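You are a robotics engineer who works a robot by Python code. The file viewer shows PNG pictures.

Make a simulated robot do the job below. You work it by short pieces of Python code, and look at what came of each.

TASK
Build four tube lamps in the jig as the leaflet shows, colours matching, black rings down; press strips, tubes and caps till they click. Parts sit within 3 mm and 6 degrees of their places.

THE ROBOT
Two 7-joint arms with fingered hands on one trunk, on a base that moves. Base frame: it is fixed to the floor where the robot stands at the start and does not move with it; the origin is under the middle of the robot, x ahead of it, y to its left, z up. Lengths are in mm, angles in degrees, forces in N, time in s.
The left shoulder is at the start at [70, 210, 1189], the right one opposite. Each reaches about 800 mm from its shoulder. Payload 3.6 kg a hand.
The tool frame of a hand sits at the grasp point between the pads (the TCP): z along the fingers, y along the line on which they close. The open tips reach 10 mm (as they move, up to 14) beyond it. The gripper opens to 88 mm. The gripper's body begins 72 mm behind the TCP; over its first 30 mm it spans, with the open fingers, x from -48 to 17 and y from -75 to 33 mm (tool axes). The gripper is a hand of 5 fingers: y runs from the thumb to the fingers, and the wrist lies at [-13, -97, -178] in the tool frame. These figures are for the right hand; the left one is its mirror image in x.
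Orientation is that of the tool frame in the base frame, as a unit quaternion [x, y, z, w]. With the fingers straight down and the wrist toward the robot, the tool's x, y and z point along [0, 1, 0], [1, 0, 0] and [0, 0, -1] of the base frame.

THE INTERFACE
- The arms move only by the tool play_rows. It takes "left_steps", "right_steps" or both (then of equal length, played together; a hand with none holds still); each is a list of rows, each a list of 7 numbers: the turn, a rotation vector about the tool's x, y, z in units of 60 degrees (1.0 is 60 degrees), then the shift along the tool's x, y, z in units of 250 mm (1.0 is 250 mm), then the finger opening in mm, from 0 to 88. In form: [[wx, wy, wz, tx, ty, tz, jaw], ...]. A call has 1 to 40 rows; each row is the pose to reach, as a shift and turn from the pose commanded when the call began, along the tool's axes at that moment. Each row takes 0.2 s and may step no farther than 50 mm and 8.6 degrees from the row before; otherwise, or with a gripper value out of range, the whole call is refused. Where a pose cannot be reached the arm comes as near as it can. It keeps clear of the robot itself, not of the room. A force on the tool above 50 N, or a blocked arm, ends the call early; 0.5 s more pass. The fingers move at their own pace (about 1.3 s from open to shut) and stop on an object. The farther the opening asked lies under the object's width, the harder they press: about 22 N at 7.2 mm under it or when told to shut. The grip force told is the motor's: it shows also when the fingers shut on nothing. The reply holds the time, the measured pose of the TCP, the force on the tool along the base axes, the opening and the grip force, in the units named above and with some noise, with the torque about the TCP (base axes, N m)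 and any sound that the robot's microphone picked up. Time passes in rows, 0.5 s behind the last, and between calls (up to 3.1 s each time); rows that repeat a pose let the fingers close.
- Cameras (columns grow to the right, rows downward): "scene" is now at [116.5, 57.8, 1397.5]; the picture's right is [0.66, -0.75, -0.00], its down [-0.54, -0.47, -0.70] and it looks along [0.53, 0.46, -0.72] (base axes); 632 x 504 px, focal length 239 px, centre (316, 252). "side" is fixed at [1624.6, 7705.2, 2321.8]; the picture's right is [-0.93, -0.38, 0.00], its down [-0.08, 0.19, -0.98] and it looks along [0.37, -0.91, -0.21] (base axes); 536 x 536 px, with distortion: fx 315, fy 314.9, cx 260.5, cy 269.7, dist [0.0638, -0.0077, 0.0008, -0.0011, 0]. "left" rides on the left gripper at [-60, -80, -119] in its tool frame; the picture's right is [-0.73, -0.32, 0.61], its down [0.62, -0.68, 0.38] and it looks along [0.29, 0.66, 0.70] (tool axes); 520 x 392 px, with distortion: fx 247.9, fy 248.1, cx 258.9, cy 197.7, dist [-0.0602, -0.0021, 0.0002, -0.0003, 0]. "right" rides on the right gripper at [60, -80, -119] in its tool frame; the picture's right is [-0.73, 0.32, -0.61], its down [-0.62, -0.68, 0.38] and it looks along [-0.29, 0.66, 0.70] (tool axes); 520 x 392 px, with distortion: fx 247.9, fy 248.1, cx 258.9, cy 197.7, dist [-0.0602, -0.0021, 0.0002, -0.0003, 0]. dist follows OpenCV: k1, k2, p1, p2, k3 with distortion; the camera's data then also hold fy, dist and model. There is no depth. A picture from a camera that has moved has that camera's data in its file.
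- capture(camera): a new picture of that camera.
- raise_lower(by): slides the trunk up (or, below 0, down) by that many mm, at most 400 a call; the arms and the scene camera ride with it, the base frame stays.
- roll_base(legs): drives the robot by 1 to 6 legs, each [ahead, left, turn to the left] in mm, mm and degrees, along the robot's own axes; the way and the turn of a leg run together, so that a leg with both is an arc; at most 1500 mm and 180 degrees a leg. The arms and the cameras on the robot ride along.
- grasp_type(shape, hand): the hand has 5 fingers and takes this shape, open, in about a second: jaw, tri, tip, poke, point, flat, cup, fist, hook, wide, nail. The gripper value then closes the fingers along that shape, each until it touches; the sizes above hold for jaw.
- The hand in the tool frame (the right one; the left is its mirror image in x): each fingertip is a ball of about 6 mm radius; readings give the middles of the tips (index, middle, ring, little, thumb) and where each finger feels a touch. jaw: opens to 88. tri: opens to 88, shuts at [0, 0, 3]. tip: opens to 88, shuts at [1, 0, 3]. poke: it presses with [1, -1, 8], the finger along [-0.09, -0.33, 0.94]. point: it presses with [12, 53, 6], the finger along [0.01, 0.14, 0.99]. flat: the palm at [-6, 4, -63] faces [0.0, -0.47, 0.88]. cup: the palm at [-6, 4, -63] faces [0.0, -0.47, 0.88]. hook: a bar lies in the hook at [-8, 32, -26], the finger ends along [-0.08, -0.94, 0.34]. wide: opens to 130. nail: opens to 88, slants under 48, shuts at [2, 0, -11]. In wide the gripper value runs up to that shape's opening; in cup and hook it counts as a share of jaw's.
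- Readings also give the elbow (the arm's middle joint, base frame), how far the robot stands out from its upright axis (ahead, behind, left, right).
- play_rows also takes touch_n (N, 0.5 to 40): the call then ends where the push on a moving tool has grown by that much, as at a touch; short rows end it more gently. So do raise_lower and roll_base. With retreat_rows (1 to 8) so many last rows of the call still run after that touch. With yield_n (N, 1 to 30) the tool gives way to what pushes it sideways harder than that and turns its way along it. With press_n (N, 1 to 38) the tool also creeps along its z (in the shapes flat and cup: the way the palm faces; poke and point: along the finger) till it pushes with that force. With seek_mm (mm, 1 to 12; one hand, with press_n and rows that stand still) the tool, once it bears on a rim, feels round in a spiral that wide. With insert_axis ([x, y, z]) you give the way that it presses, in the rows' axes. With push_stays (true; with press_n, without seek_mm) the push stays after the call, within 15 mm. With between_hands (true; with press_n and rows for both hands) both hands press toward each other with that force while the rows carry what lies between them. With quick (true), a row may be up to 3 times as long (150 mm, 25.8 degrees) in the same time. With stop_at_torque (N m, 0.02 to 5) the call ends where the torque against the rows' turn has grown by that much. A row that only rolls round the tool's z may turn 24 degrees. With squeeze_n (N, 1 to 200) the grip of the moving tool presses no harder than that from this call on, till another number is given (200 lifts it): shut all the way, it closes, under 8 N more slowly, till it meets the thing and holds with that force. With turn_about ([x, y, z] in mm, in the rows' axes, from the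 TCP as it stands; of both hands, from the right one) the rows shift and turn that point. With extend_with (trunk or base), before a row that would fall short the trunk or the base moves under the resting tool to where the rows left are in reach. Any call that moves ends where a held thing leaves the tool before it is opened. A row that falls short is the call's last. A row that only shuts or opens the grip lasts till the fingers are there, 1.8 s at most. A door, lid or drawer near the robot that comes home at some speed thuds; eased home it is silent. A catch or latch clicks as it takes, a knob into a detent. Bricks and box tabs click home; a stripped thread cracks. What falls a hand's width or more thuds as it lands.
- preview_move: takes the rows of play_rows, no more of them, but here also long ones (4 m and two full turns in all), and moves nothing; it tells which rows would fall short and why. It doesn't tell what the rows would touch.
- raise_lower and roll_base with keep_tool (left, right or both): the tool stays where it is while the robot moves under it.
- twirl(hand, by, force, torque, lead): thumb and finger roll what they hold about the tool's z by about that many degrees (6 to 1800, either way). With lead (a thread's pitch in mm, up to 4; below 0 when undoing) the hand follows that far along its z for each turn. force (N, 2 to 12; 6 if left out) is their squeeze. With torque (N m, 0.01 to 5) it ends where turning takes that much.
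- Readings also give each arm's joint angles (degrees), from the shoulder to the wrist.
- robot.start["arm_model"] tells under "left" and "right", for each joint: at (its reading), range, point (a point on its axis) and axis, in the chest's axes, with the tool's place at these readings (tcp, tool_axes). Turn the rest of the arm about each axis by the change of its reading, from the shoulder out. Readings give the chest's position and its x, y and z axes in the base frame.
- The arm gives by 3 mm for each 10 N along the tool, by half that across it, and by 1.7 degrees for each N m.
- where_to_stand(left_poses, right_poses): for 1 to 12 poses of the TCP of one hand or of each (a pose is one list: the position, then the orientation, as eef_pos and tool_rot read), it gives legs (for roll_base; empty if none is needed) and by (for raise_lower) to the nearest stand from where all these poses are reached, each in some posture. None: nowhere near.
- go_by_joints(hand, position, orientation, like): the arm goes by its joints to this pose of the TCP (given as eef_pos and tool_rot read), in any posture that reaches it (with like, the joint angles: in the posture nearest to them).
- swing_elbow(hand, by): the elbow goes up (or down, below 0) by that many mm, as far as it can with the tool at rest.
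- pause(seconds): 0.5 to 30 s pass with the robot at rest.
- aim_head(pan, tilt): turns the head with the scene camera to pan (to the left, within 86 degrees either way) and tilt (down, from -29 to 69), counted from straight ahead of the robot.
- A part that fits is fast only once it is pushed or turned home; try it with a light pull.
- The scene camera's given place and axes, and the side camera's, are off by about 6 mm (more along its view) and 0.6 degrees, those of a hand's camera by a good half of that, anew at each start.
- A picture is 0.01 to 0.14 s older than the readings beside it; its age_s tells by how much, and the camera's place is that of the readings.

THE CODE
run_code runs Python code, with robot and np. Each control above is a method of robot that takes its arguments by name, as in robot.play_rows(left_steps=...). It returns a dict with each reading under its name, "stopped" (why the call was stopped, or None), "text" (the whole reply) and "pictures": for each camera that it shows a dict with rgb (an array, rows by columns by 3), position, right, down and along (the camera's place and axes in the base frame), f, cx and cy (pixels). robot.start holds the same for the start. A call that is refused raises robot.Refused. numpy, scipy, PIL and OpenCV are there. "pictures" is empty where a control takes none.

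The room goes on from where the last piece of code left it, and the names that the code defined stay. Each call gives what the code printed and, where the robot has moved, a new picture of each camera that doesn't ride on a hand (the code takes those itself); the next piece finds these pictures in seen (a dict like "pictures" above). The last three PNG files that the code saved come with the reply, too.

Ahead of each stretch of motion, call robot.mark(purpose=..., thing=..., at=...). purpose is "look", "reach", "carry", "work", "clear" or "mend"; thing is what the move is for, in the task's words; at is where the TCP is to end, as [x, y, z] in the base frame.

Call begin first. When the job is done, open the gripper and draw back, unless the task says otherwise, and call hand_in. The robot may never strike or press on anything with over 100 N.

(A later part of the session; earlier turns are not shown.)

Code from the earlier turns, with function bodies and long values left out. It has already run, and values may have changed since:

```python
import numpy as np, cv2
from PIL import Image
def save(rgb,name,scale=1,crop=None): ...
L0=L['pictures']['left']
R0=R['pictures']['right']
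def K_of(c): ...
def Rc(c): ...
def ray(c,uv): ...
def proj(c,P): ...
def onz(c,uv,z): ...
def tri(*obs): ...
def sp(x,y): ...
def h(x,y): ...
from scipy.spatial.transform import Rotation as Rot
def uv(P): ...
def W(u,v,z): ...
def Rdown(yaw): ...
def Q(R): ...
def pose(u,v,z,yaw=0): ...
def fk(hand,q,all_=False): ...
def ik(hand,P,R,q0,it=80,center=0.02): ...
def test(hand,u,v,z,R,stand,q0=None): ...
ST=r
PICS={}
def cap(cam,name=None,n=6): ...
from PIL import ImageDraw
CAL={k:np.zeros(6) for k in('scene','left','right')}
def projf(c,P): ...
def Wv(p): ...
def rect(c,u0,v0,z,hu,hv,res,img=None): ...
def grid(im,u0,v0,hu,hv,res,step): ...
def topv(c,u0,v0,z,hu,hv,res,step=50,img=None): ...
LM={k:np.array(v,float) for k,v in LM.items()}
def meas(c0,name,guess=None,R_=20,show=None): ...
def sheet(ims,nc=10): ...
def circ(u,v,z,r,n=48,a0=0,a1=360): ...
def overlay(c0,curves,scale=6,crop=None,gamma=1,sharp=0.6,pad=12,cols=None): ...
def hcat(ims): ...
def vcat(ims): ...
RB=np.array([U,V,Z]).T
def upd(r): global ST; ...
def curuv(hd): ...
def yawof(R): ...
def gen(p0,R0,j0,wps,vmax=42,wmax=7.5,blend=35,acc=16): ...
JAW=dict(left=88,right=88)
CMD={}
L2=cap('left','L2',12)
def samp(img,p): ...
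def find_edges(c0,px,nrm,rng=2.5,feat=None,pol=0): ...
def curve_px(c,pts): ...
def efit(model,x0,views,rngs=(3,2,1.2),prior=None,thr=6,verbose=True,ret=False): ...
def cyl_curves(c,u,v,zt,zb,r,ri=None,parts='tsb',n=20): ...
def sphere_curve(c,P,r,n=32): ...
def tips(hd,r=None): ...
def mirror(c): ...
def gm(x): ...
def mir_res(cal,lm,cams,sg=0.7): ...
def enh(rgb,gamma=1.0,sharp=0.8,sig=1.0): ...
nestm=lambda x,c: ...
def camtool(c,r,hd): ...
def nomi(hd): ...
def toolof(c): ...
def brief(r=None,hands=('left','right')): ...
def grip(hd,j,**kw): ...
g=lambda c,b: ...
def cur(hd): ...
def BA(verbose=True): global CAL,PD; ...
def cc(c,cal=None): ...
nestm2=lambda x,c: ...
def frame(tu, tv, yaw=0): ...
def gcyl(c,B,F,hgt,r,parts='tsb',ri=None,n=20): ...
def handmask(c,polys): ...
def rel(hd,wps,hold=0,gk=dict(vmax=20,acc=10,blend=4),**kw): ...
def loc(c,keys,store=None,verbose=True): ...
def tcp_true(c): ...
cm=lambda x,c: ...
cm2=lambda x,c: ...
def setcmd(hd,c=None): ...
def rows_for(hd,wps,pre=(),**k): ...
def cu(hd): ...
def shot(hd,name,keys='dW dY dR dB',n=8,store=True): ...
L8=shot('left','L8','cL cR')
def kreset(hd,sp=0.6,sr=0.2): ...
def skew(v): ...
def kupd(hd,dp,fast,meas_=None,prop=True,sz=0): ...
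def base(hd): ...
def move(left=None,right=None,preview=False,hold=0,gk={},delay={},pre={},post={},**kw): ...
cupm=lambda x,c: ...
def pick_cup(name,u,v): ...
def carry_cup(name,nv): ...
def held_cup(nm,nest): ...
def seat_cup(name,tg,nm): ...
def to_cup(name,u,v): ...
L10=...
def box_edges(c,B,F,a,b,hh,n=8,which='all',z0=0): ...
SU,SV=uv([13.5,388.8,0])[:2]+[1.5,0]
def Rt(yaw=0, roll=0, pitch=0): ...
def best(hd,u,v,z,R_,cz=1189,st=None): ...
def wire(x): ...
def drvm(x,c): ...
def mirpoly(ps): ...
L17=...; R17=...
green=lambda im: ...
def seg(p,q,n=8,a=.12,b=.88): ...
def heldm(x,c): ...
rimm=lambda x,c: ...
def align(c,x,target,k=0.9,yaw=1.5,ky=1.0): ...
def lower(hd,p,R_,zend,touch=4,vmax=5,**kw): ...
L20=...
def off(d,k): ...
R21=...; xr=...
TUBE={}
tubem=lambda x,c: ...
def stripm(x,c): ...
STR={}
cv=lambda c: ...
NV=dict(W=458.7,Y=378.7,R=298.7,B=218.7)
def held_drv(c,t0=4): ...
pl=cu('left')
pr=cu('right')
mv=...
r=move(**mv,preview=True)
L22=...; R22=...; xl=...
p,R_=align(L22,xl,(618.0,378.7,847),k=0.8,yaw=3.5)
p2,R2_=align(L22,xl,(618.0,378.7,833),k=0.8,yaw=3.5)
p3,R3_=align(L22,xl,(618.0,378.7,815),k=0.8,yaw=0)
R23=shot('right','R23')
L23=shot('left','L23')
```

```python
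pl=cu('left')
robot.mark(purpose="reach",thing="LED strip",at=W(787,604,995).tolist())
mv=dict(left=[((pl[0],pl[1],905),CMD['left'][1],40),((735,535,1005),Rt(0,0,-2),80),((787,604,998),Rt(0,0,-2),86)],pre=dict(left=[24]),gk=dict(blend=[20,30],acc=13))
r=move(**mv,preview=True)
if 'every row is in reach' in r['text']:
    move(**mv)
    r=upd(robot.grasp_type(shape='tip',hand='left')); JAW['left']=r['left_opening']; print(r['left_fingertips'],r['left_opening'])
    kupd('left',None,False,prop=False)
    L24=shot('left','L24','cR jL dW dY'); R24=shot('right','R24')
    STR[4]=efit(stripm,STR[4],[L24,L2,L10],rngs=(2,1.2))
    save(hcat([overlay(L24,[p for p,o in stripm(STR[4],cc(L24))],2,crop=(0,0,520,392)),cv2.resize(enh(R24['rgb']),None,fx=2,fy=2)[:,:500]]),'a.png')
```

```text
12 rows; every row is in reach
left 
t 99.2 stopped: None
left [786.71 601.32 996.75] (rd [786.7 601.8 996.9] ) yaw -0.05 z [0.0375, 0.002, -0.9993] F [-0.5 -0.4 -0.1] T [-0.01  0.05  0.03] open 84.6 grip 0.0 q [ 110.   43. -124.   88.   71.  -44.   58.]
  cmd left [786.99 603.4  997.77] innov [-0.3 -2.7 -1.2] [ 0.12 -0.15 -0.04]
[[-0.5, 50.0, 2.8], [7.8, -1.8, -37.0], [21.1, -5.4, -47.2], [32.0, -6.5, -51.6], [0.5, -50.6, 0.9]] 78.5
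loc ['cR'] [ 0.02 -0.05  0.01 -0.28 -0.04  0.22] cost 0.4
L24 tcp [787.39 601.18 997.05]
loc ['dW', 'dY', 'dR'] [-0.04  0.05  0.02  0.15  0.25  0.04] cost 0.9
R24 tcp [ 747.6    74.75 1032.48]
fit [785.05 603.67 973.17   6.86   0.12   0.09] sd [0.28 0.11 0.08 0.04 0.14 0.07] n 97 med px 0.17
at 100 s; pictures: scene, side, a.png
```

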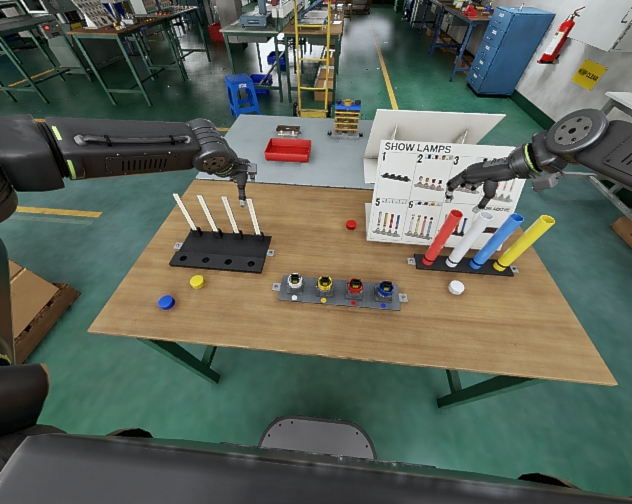

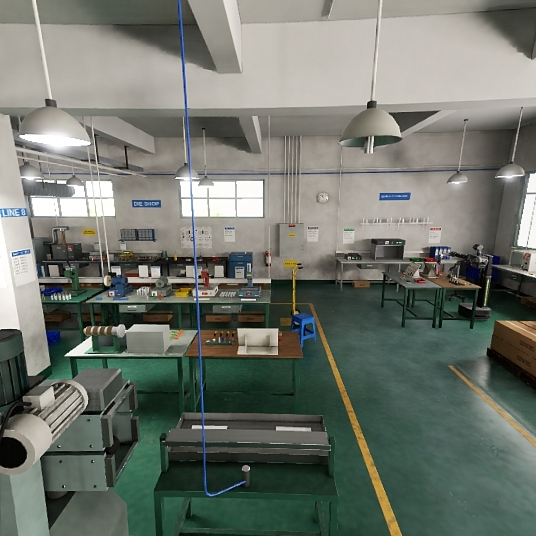

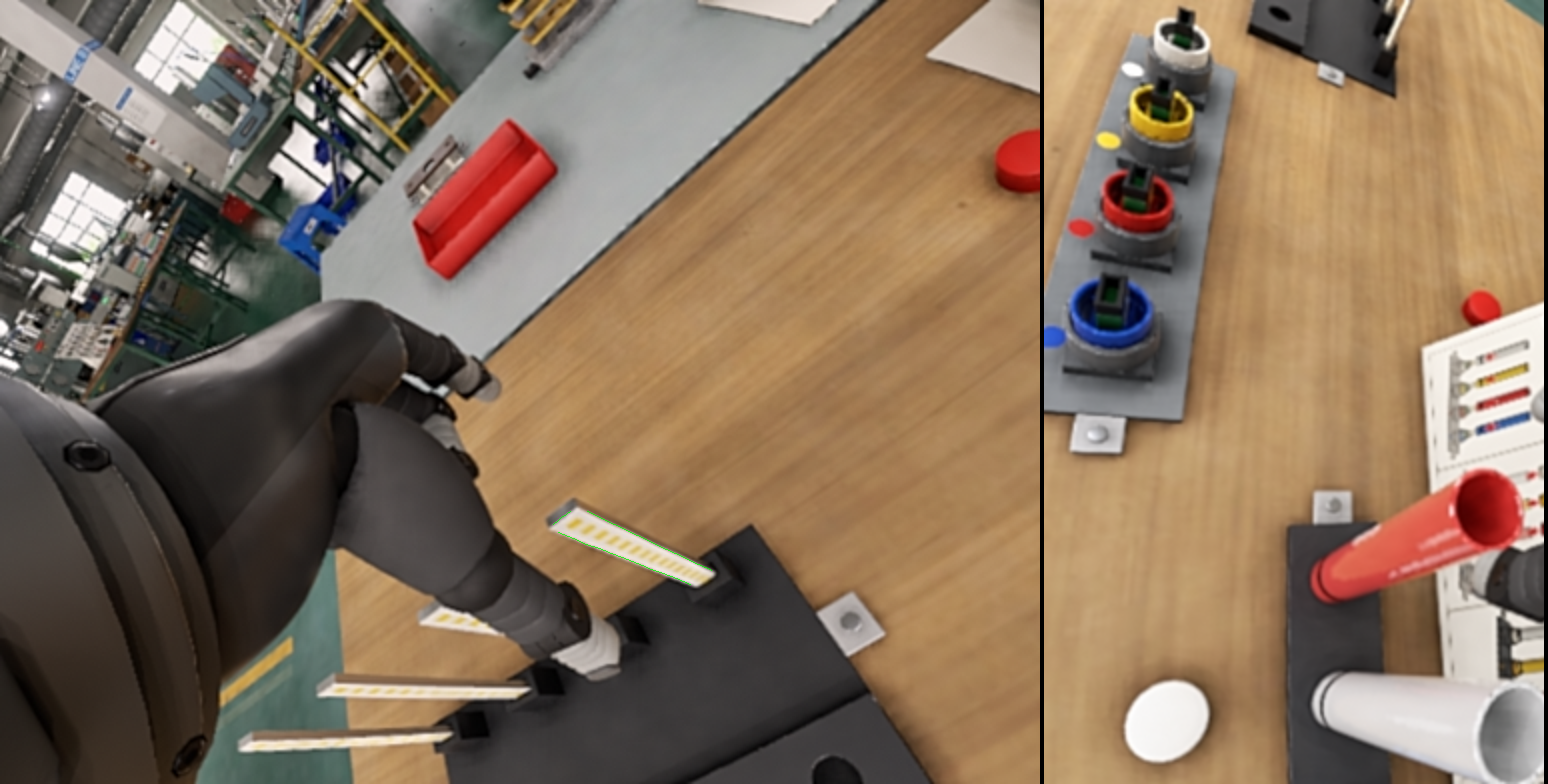

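```python
save(topv(L24,787,604,973.1,14,14,0.05,2),'b.png')
print(cu('left'))
robot.mark(purpose="reach",thing="LED strip",at=W(787,604,953).tolist())
move(left=[((787.0,604.0,985),Rt(0,0,-2),40),((787.0,604.0,953),Rt(0,0,-2),22)],gk=dict(vmax=14,acc=8,blend=6),post=dict(left=[0]),squeeze_n=200)
print(ST['left_fingertips'])
L25=shot('left','L25','cR jL')
save(overlay(L25,[p for p,o in stripm(STR[4],cc(L25))],6,crop=(200,170,400,330)),'a.png')
```

```text
[787.06 602.29 997.42]
t 103.4 stopped: None
left [787.05 605.92 953.74] (rd [786.9 606.1 953.6] ) yaw -0.04 z [0.0294, -0.0003, -0.9996] F [0.2 1.1 0.7] T [ 0.   -0.02  0.07] open 0.1 grip 13.5 q [ 104.   42. -124.   87.   67.  -41.   61.]
  > left_touch: [[-9.7, 1.3, 3.5], -, -, -, [-1.8, -2.7, 3.6]]
  cmd left [786.98 604.73 953.27] innov [0.  1.9 0.7] [-0.01  0.32 -0.04]
[[-8.9, 5.3, 4.5], [6.7, -2.2, -46.2], [21.5, -6.1, -51.1], [29.9, -6.6, -55.9], [-2.6, -6.4, 2.2]]
loc ['cR'] [-0.    0.02 -0.01  0.14  0.   -0.1 ] cost 0.1
L25 tcp [787.04 605.53 953.81]
at 103 s; pictures: scene, side, b.png, a.png
```

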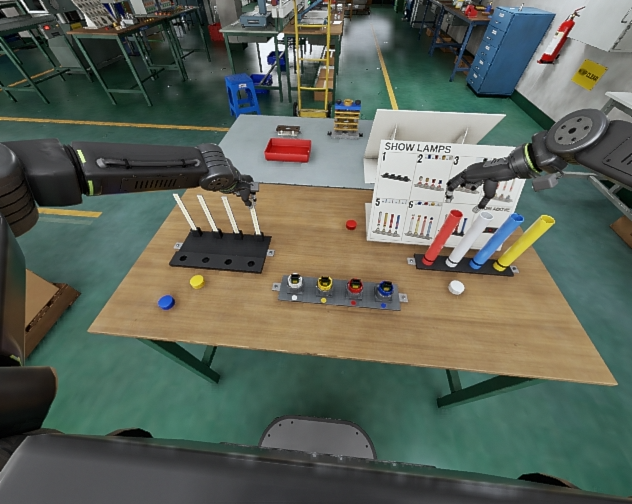

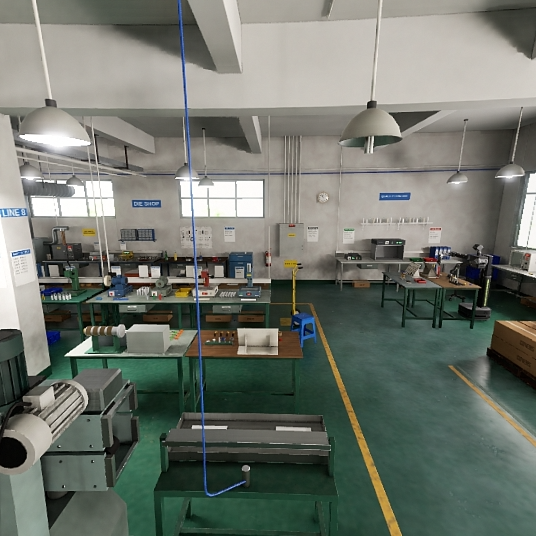

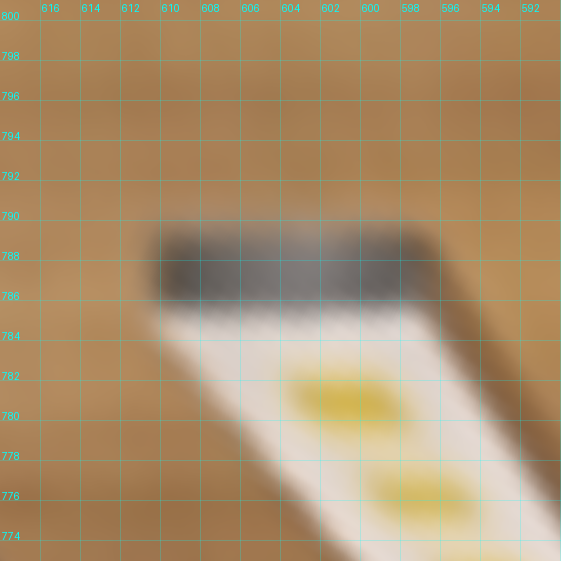

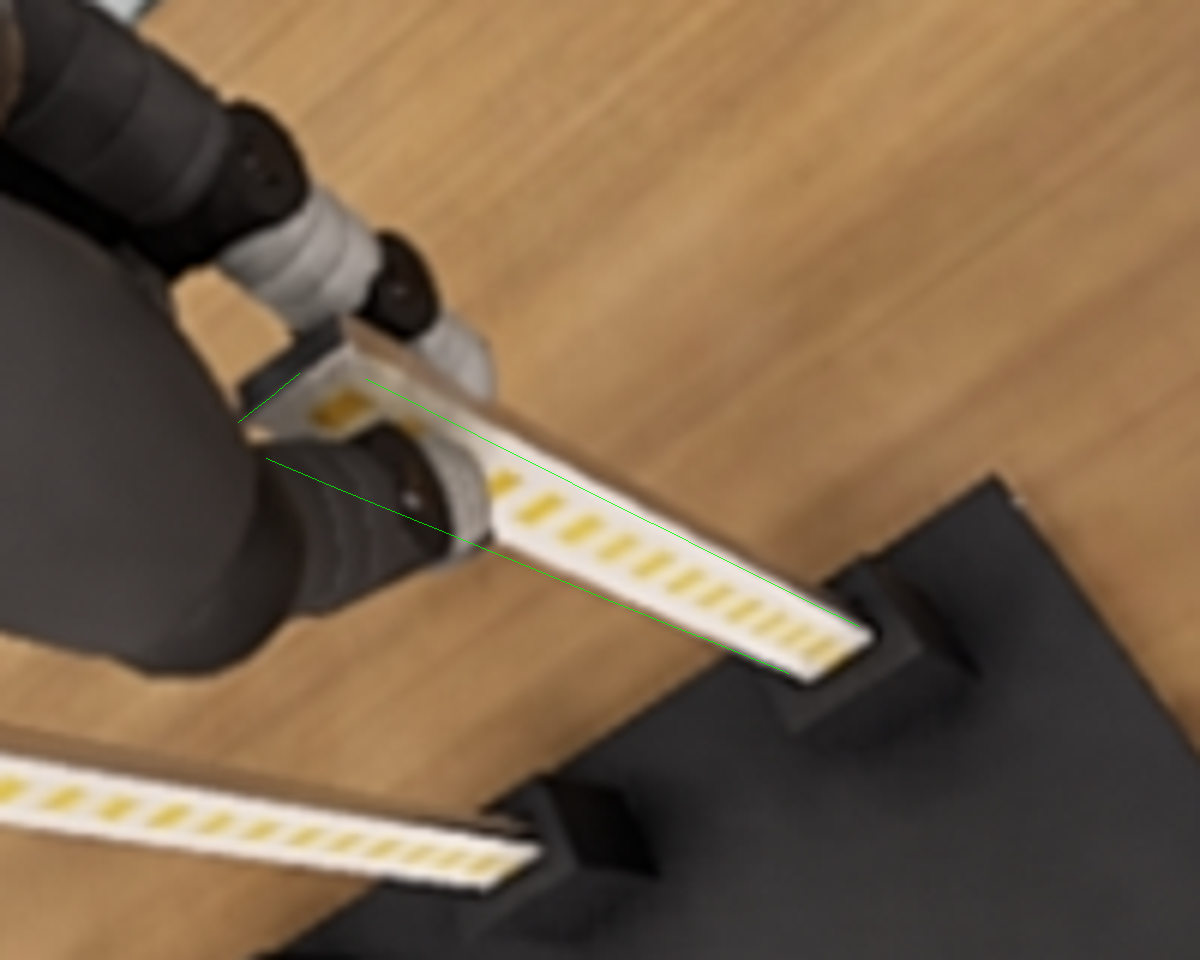

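```python
robot.mark(purpose="mend",thing="LED strip",at=W(787,604,953).tolist())
pl=cu('left')
move(left=[((pl[0],pl[1]-.5,992),Rt(0,0,-3),60)],pre=dict(left=[20]),gk=dict(vmax=20,acc=10))
r=upd(robot.grasp_type(shape='tri',hand='left')); JAW['left']=r['left_opening']; kupd('left',None,False,prop=False)
L26=shot('left','L26','cR jL')
x=efit(stripm,STR[4]+[0,0,0,0,0,0],[L26],rngs=(4,2,1.2),prior=[.3,.3,.3,.1,2,2]); print(x)
save(hcat([overlay(L26,[p for p,o in stripm(x,cc(L26))],4,crop=(200,170,400,330)),topv(L26,787,604,973.1,14,14,0.05,2)]),'a.png')
```

```text
t 105.8 stopped: None
left [786.74 604.31 990.89] (rd [786.7 603.5 990.9] ) yaw 0.03 z [0.0502, -0.0042, -0.9987] F [ 0.7 -0.1  0.4] T [-0.03  0.   -0.04] open 57.1 grip 0.1 q [ 108.   44. -122.   89.   69.  -44.   58.]
  cmd left [786.91 604.27 991.64] innov [-0.2  0.1 -1.1] [-0.24  0.12  0.02]
loc ['cR'] [ 0.    0.02 -0.01  0.13 -0.04 -0.07] cost 0.1
L26 tcp [786.73 605.09 990.73]
fit [784.92 603.75 973.14   6.89   0.28   0.36] sd [0.32 0.23 0.3  0.06 0.16 0.13] n 39 med px 0.09
[784.92 603.75 973.14   6.89   0.28   0.36]
at 107 s; pictures: scene, side, a.png
```

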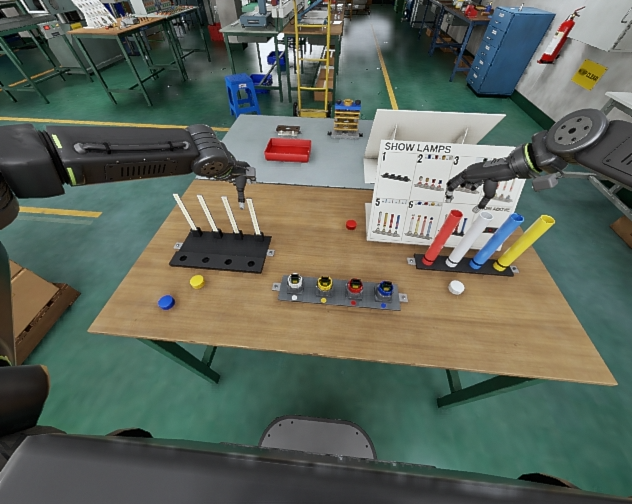

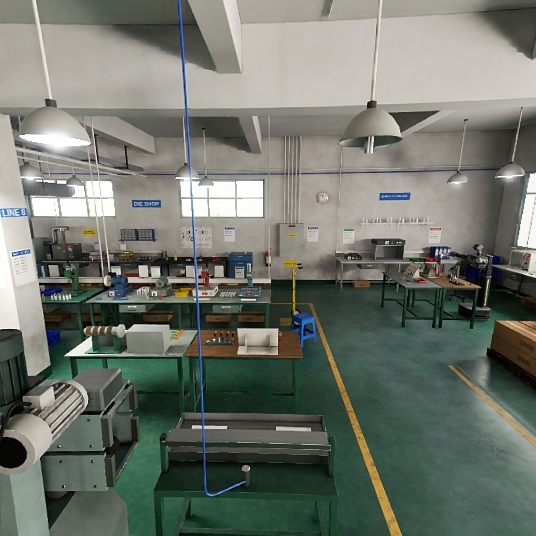

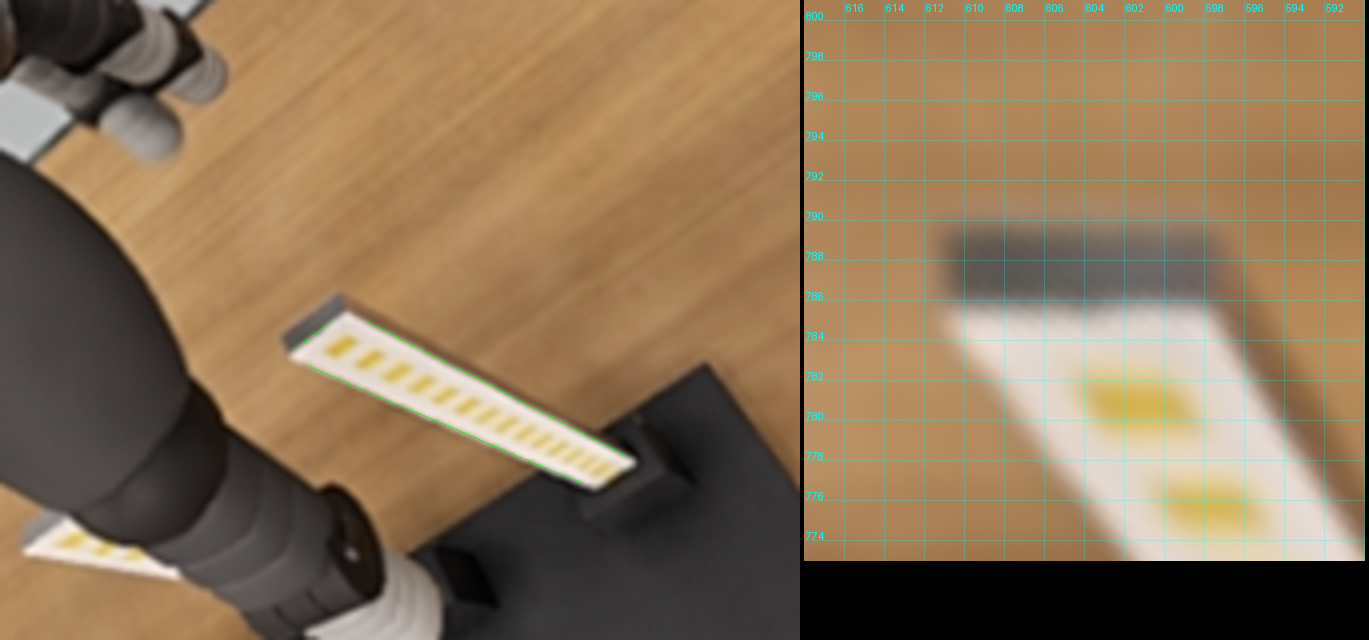

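```python
robot.mark(purpose="reach",thing="LED strip",at=W(787,604.5,953).tolist())
move(left=[((787.0,604.5,980),Rt(0,0,-3),40),((787.0,604.5,953),Rt(0,0,-3),20)],gk=dict(vmax=12,acc=8,blend=6),post=dict(left=[0]),squeeze_n=200)
print(ST['left_fingertips'])
L27=shot('left','L27','cR jL')
save(overlay(L27,[p for p,o in stripm(x,cc(L27))],6,crop=(200,170,400,330)),'a.png')
```

```text
t 110.3 stopped: None
left [786.48 605.76 952.15] (rd [787.  605.4 952.2] ) yaw 0.17 z [0.0502, -0.003, -0.9987] F [-1.2 -0.1  0.2] T [-0.02 -0.07  0.09] open 0.0 grip 22.1 q [ 103.   43. -122.   88.   63.  -41.   62.]
  > left_touch: [[-7.2, 4.9, 4.0], [3.8, 5.9, -7.7], -, -, [-2.1, -0.2, 0.7]]
  cmd left [786.87 604.79 952.8 ] innov [-0.5  1.3 -0.8] [-0.18  0.12  0.16]
[[-7.3, 7.7, 3.6], [8.3, -7.4, -3.3], [19.8, -5.6, -51.4], [30.2, -7.4, -56.8], [-1.6, -4.3, 1.3]]
loc ['cR'] [ 0.05  0.   -0.04  0.11 -0.49  0.13] cost 0.6
L27 tcp [786.39 605.71 952.18]
at 110 s; pictures: scene, side, a.png
```

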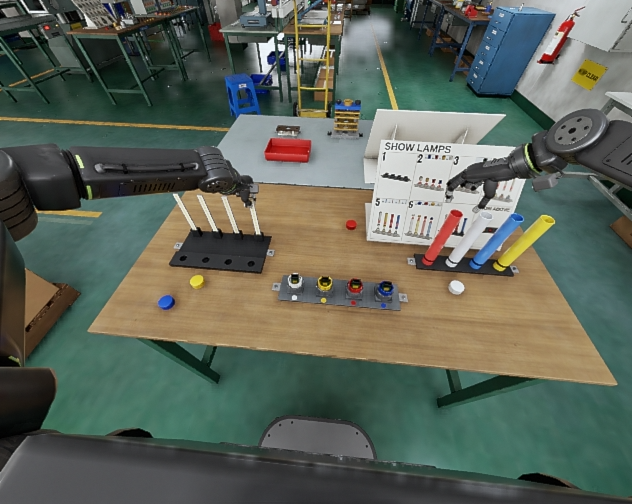

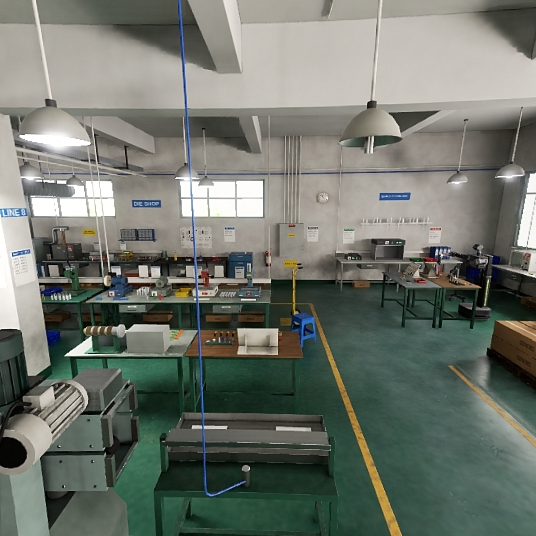

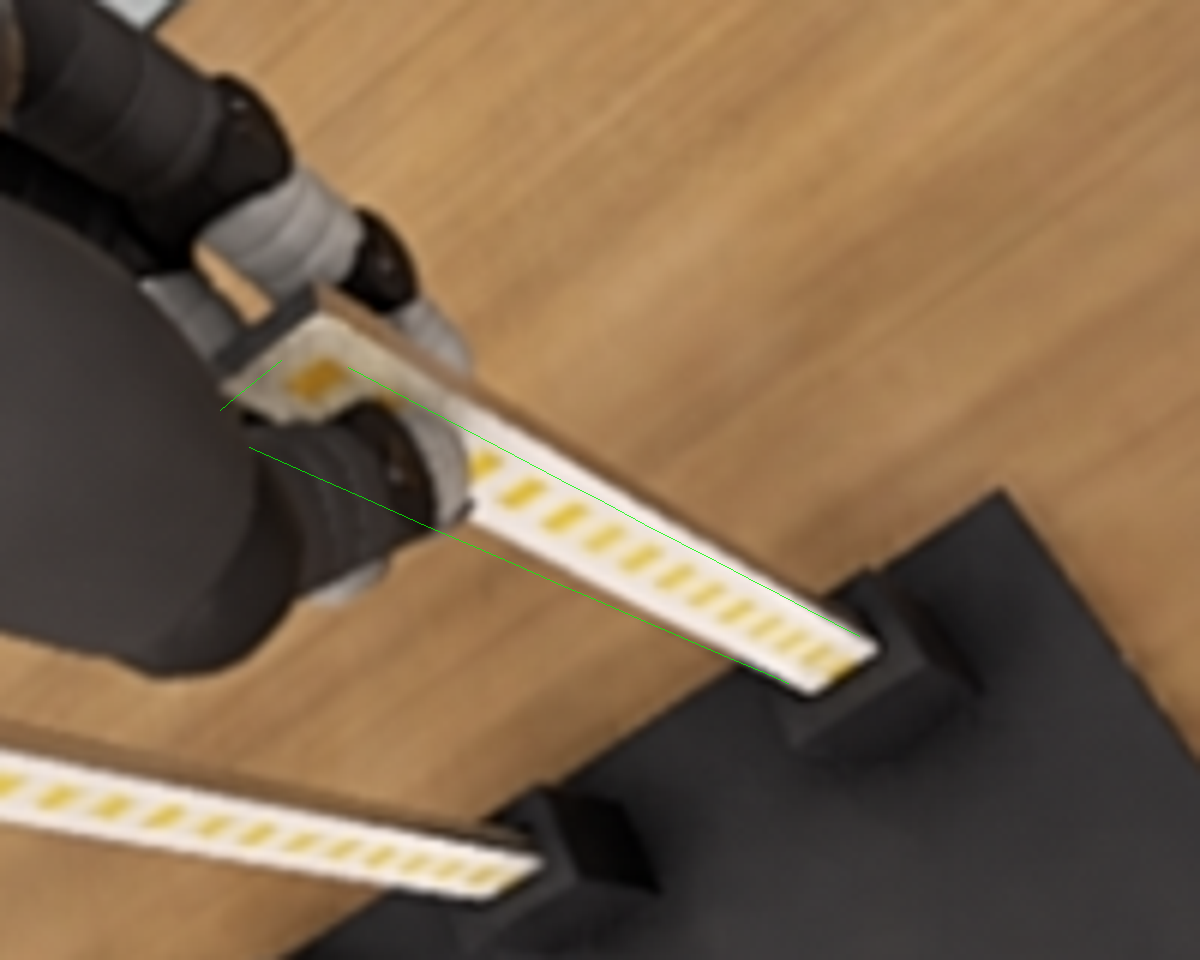

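```python
def Ro(roll,pitch=0,yaw=0): return Rdown(yaw)@Rot.from_euler('YX',[roll,pitch],degrees=True).as_matrix()
for st in((SU,SV),(176,441),(200,441),(190,420)):
    print(st)
    for u,v,z in((787,814,925),(787,814,1010),(787,604,925),(787,604,1010),(618,219,975),(618,219,1010),(618,459,975),(618,459,1010)):
        print(' ',v,z,best('left',u,v,z,Ro(-60,-5),st=st))
capm=lambda x,c: cyl_curves(c,x[0],x[1],x[2],800,x[3])
CAP={}
for k,g0,vs in(('R',(880,315),'L1 R1 L5 L17 R17 R21'),('W',(661,15),'L0 R0 R2 R22 L14'),('Y',(612,743),'L1 S1 L12'),('B',(540,799),'L1 S1')):
    CAP[k]=efit(capm,[*g0,815,18],[PICS[n] for n in vs.split()],rngs=(5,3,1.5))
S1=PICS['S1']
for nm,o in dict(leafBL=((L17,(633/1.7,70/1.7)),(R17,((1300-890)/1.7,215/1.7))),standback=((L17,(521/1.7,29/1.7)),(PICS['R21'],((1369-832)/1.8,211/1.8))),leafTL=((R22,((1586-841)/2,214/2)),(PICS['R21'],((1617-832)/1.8,18/1.8)))).items():
    P,e=tri(*[(cc(c),p) for c,p in o]); print(nm,uv(P),e)
```

```text
(np.float64(146.53345883747454), np.float64(360.98889985377474))
  814 925 (np.float64(40.1), 0, [67.0, 39.0, -120.0, 2.0, 26.0, 77.0, 143.0])
  814 1010 (np.float64(21.2), -3, [66.0, 44.0, -26.0, 19.0, 108.0, -78.0, -19.0])
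  604 925 (np.float64(0.0), -39, [39.0, 42.0, -34.0, 66.0, 109.0, -42.0, 3.0])
  604 1010 (np.float64(0.0), -41, [50.0, 52.0, -45.0, 76.0, 112.0, -40.0, 16.0])
  219 975 (np.float64(0.0), -29, [41.0, 18.0, -65.0, 113.0, 8.0, -52.0, 109.0])
  219 1010 (np.float64(0.0), -24, [46.0, 18.0, -66.0, 116.0, 12.0, -57.0, 111.0])
  459 975 (np.float64(0.0), -19, [14.0, 52.0, -29.0, 125.0, 50.0, -35.0, 72.0])
  459 1010 (np.float64(0.0), -16, [18.0, 53.0, -28.0, 128.0, 52.0, -39.0, 76.0])
(176, 441)
  814 925 (np.float64(0.0), -32, [73.0, 57.0, -105.0, 49.0, 8.0, 49.0, 140.0])
  814 1010 (np.float64(0.0), -22, [43.0, 55.0, -27.0, 61.0, 118.0, -59.0, -0.0])
  604 925 (np.float64(0.0), -57, [45.0, 49.0, -57.0, 84.0, 107.0, -22.0, 20.0])
  604 1010 (np.float64(0.0), -52, [65.0, 57.0, -75.0, 92.0, 107.0, -19.0, 36.0])
  219 975 (np.float64(0.0), -24, [37.0, 3.0, -67.0, 106.0, -1.0, -57.0, 109.0])
  219 1010 (np.float64(0.0), -19, [45.0, 4.0, -69.0, 109.0, 3.0, -62.0, 113.0])
  459 975 (np.float64(0.0), -13, [14.0, 37.0, -35.0, 131.0, 30.0, -47.0, 82.0])
  459 1010 (np.float64(0.0), -10, [21.0, 40.0, -37.0, 134.0, 31.0, -51.0, 88.0])
(200, 441)
  814 925 (np.float64(0.0), -33, [74.0, 63.0, -105.0, 59.0, 7.0, 45.0, 139.0])
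  814 1010 (np.float64(0.0), -24, [36.0, 58.0, -23.0, 69.0, 120.0, -57.0, 2.0])
  604 925 (np.float64(0.0), -53, [45.0, 54.0, -61.0, 91.0, 107.0, -17.0, 24.0])
  604 1010 (np.float64(0.0), -45, [69.0, 62.0, -81.0, 99.0, 105.0, -15.0, 41.0])
  219 975 (np.float64(0.0), -21, [28.0, -0.0, -62.0, 110.0, -5.0, -60.0, 100.0])
  219 1010 (np.float64(0.0), -15, [34.0, -0.0, -63.0, 112.0, -2.0, -66.0, 102.0])
  459 975 (np.float64(0.0), -8, [10.0, 38.0, -34.0, 136.0, 27.0, -48.0, 84.0])
  459 1010 (np.float64(0.0), -5, [18.0, 41.0, -36.0, 139.0, 28.0, -52.0, 90.0])
(190, 420)
  814 925 (np.float64(0.0), -29, [72.0, 59.0, -104.0, 48.0, 7.0, 52.0, 140.0])
  814 1010 (np.float64(0.0), -19, [41.0, 56.0, -24.0, 60.0, 119.0, -62.0, -2.0])
  604 925 (np.float64(0.0), -55, [40.0, 52.0, -51.0, 86.0, 109.0, -24.0, 18.0])
  604 1010 (np.float64(0.0), -50, [60.0, 61.0, -69.0, 94.0, 110.0, -21.0, 32.0])
  219 975 (np.float64(0.0), -22, [27.0, 3.0, -60.0, 112.0, -2.0, -59.0, 97.0])
  219 1010 (np.float64(0.0), -17, [42.0, 7.0, -69.0, 114.0, 2.0, -64.0, 112.0])
  459 975 (np.float64(0.0), -10, [10.0, 42.0, -32.0, 134.0, 32.0, -45.0, 82.0])
  459 1010 (np.float64(0.0), -6, [16.0, 44.0, -33.0, 138.0, 34.0, -49.0, 87.0])
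fit [882.15 305.96 815.42  17.33] sd [0.12 0.05 0.14 0.05] n 346 med px 0.17
fit [661.75  11.31 815.72  17.99] sd [0.07 0.05 0.12 0.04] n 300 med px 0.19
fit [608.79 739.67 814.28  18.07] sd [0.04 0.1  0.32 0.05] n 157 med px 0.16
fit [539.22 796.93 811.27  18.06] sd [0.18 0.19 0.59 0.08] n 120 med px 0.16
leafBL [820.01 253.7  805.55] [array([-0.7, -1. ]), array([-0.8,  0.9])]
standback [1003.75  252.62  803.28] [array([-0.5, -1.5]), array([-1.2,  0.6])]
leafTL [ 968.88  249.56 1066.24] [array([ 0.1, -0.2]), array([-0.1,  0.2])]
at 110 s; pictures: none, as the robot has not moved
```

```python
robot.mark(purpose="mend",thing="LED strip",at=W(787,625,1005).tolist())
pl=cu('left')
move(left=[((pl[0],pl[1],990),Rt(0,0,-3),34),((775,625,1008),Ro(-15,-4),34)],pre=dict(left=[28]),gk=dict(vmax=25,acc=12,blend=10))
robot.mark(purpose="reach",thing="LED strip",at=W(787,814,985).tolist())
hdg=np.radians(ST['robot x, y, heading'][2]); dW=W(176,441,0)-np.r_[ST['robot x, y, heading'][:2],0]
leg=[float(dW[0]*np.cos(hdg)+dW[1]*np.sin(hdg)),float(-dW[0]*np.sin(hdg)+dW[1]*np.cos(hdg)),0.]; print(leg)
r=upd(robot.roll_base(legs=[leg],keep_tool='right')); brief(r); print(r['robot x, y, heading'],uv(np.r_[r['robot x, y, heading'][:2],0]))
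CMD.clear()
for hd in('left','right'): base(hd); kreset(hd,1.3,0.25)
mv=dict(left=[((787,800,1010),Ro(-55,-5),30),((787,815,985),Ro(-60,-5),30)],gk=dict(blend=15,acc=13))
r=move(**mv,preview=True)
if 'every row is in reach' in r['text']:
    move(**mv); L28=shot('left','L28','cR cL')
    save(overlay(L28,sum([[p for p,o in stripm(STR[k],cc(L28))] for k in STR],[]),2.6,crop=(0,0,520,392)),'a.png')
```

```text
t 113.3 stopped: None
left [ 775.69  625.19 1007.95] (rd [ 775.7  624.6 1008.3] ) yaw 0.90 z [0.0726, -0.2546, -0.9643] F [ 0.7 -0.1 -0.6] T [ 0.01 -0.04 -0.02] open 33.2 grip 0.0 q [ 106.   54. -117.   90.   81.  -35.   49.]
  cmd left [ 775.17  625.03 1007.99] innov [ 0.7  0.2 -0.1] [ 0.22 -0.2  -0.13]
[31.66358175721478, 79.73782294798283, 0.0]
t 115.8 stopped: None
left [ 806.27  702.48 1008.07] (rd [ 806.3  702.2 1007.5] ) yaw 0.94 z [0.0712, -0.2542, -0.9645] F [ 0.1 -0.6 -0.2] T [ 0.03  0.03 -0.01] open 33.2 grip 0.0 q [ 106.   54. -117.   90.   81.  -35.   49.]
right [ 746.74   70.93 1033.07] (rd [ 746.6   70.5 1033.1] ) yaw 54.74 z [0.0034, 0.006, -1.0] F [-0.3  0.   0.3] T [0.01 0.01 0.  ] open 45.9 grip 0.1 q [ 103.   64. -106.   74.  126.  -63.  -53.]
[12.8, 477.1, 20.3] [174.43 444.25   0.  ]
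9 rows; every row is in reach
left 
t 118.2 stopped: None
left [786.77 815.68 984.88] (rd [786.8 815.7 985. ] ) yaw 4.33 z [0.0898, -0.8631, -0.4969] F [ 0.6 -0.3 -0.6] T [-0.01  0.    0.02] open 29.9 grip 0.1 q [ 64.  63. -75.  59. 157. -47. -19.]
  cmd left [786.94 815.32 984.88] innov [-0.2  0.7 -0.1] [-0.04 -0.33 -0.01]
loc ['cR'] [-0.01 -0.07  0.05 -0.37  0.16  0.11] cost 0.8
L28 tcp [786.83 816.15 984.36]
at 118 s; pictures: scene, side, a.png
```

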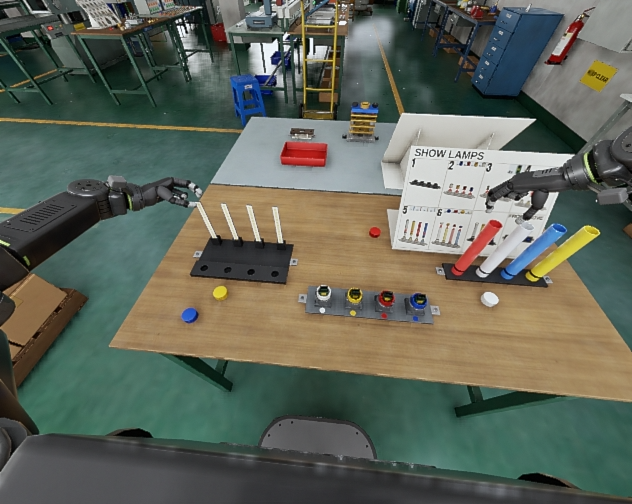

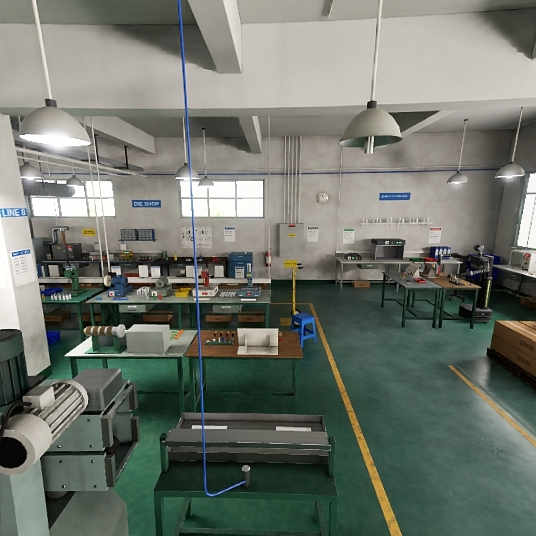

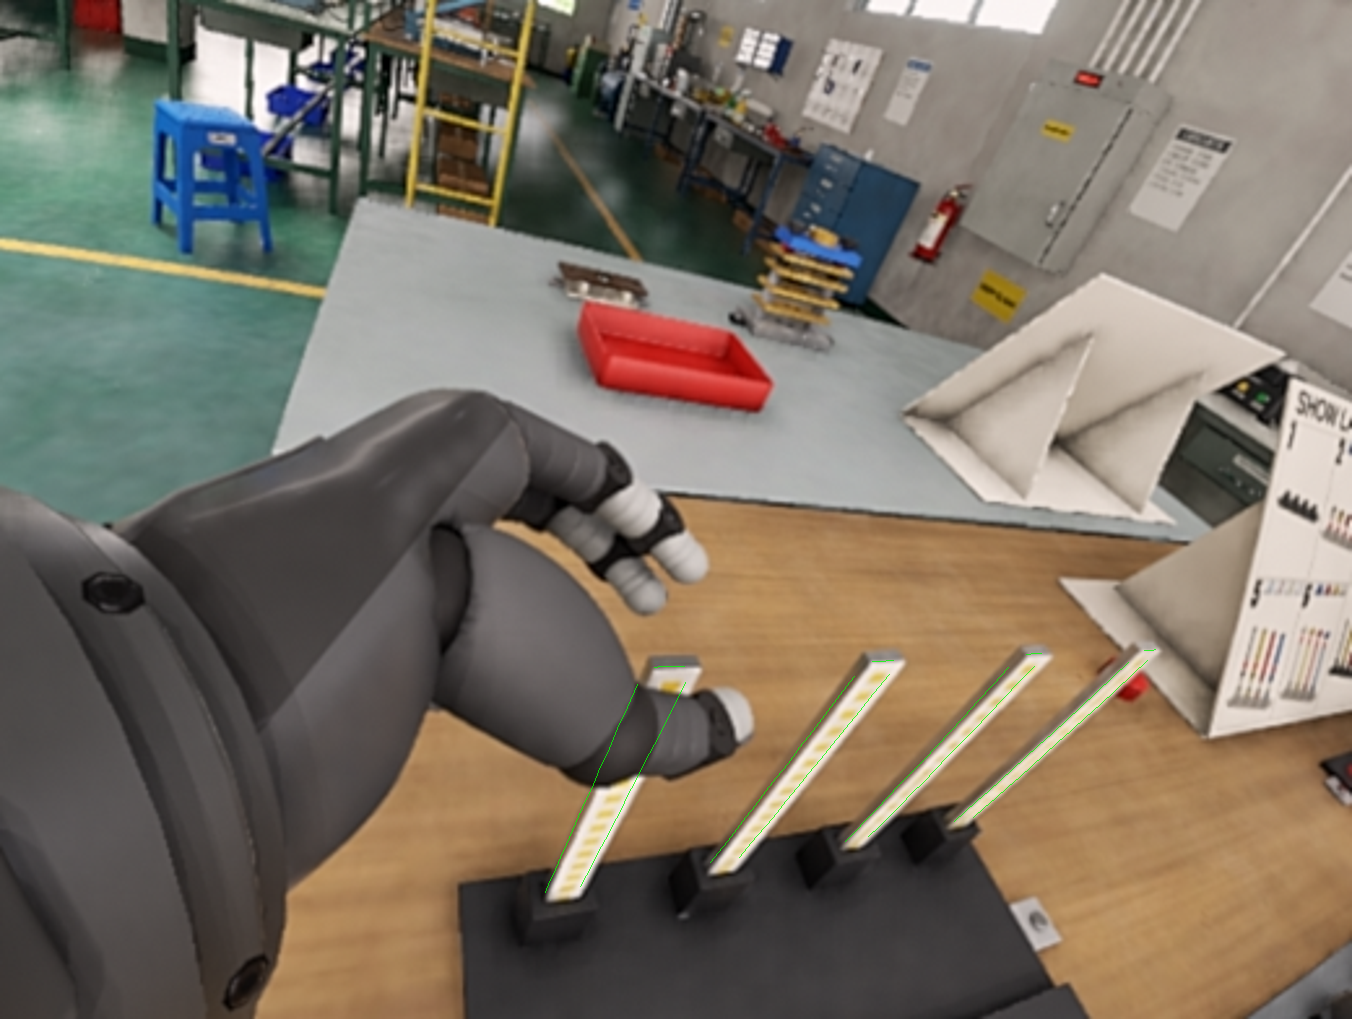

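```python
yel=lambda im:(im[...,0]+im[...,1])/2-im[...,2]
def face(c,O,A,B,ha,b0,b1,res=0.2,img=None):
    a=np.arange(ha,-ha-1e-6,-res); b=np.arange(b1,b0-1e-6,-res); bb,aa=np.meshgrid(b,a,indexing='ij')
    P=np.array(O)+aa[...,None]*A+bb[...,None]*B
    return np.clip(samp(c['rgb'] if img is None else img,projf(cc(c),Wv(P))),0,255),aa,bb
ims=[]
for n,k in(('L8',2),('L12',2),('L28',2),('L28',1),('L8',1),('L2',3),('L28',3),('L26',4),('L28',4)):
    im,aa,bb=face(PICS[n],[785.5,884-70*k,0],np.array([0,1.,0]),np.array([0,0,1.]),14,820,980,0.16)
    I=Image.fromarray(im.astype(np.uint8));D=ImageDraw.Draw(I,'RGBA')
    for z in range(820,981,10): y=(980-z)/.16; D.line([0,y,I.width,y],fill=(0,255,255,90)); D.text((2,y-10),str(z),fill=(0,255,255))
    D.line([87.5,0,87.5,1000],fill=(255,0,0,120)); ims.append(np.array(I))
save(hcat(ims),'a.png')
```

```text
at 118 s; pictures: a.png
```

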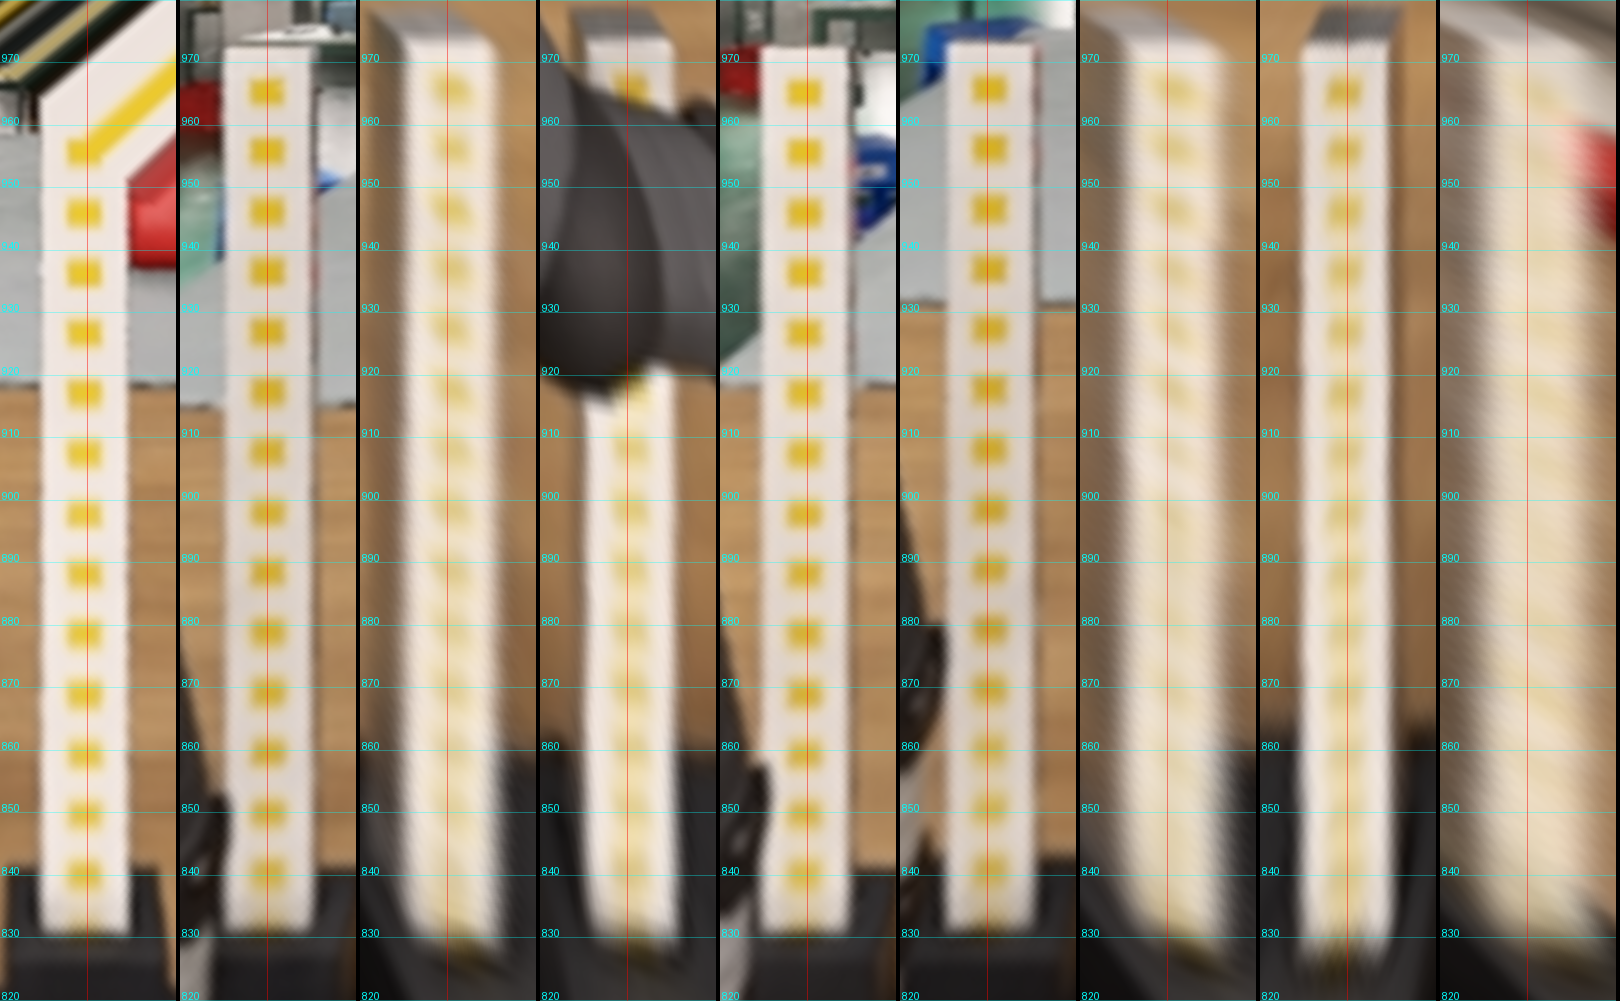

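```python
robot.mark(purpose="reach",thing="LED strip",at=W(787,816,928).tolist())
mv=dict(left=[((786.9,816.2,928),Ro(-60,-5),20)],gk=dict(vmax=20,acc=10),post=dict(left=[0]))
r=move(**mv,preview=True)
if 'every row is in reach' in r['text']:
    move(**mv); print(ST['left_fingertips'])
    L29=shot('left','L29','cR cL')
    save(overlay(L29,sum([[p for p,o in stripm([785.5,884-70*k,973,6.9,0,0],cc(L29))] for k in STR],[]),4,crop=(150,120,450,392)),'a.png')
```

```text
6 rows; every row is in reach
left 
t 121.0 stopped: None
left [787.55 816.93 927.79] (rd [787.1 816.4 928.5] ) yaw 4.27 z [0.0843, -0.8637, -0.497] F [0.7 0.8 0.2] T [-0.01 -0.03  0.  ] open 0.0 grip 22.4 q [ 51.  56. -58.  50. 148. -52. -23.]
  > left_touch: [[-6.8, 2.6, 3.4], [7.6, 2.0, 2.9], -, -, [0.5, -2.7, 2.4]]
  cmd left [787.35 816.72 927.84] innov [ 0.6  0.7 -0.2] [-0.1   0.22 -0.06]
[[-7.3, 4.9, 2.7], [8.8, 4.5, 2.6], [20.4, -6.0, -49.0], [30.0, -7.2, -54.0], [-0.2, -5.6, 1.8]]
loc ['cR'] [-0.07 -0.02  0.06 -0.18  0.41 -0.1 ] cost 0.8
L29 tcp [787.58 817.66 926.62]
at 121 s; pictures: scene, side, a.png
```

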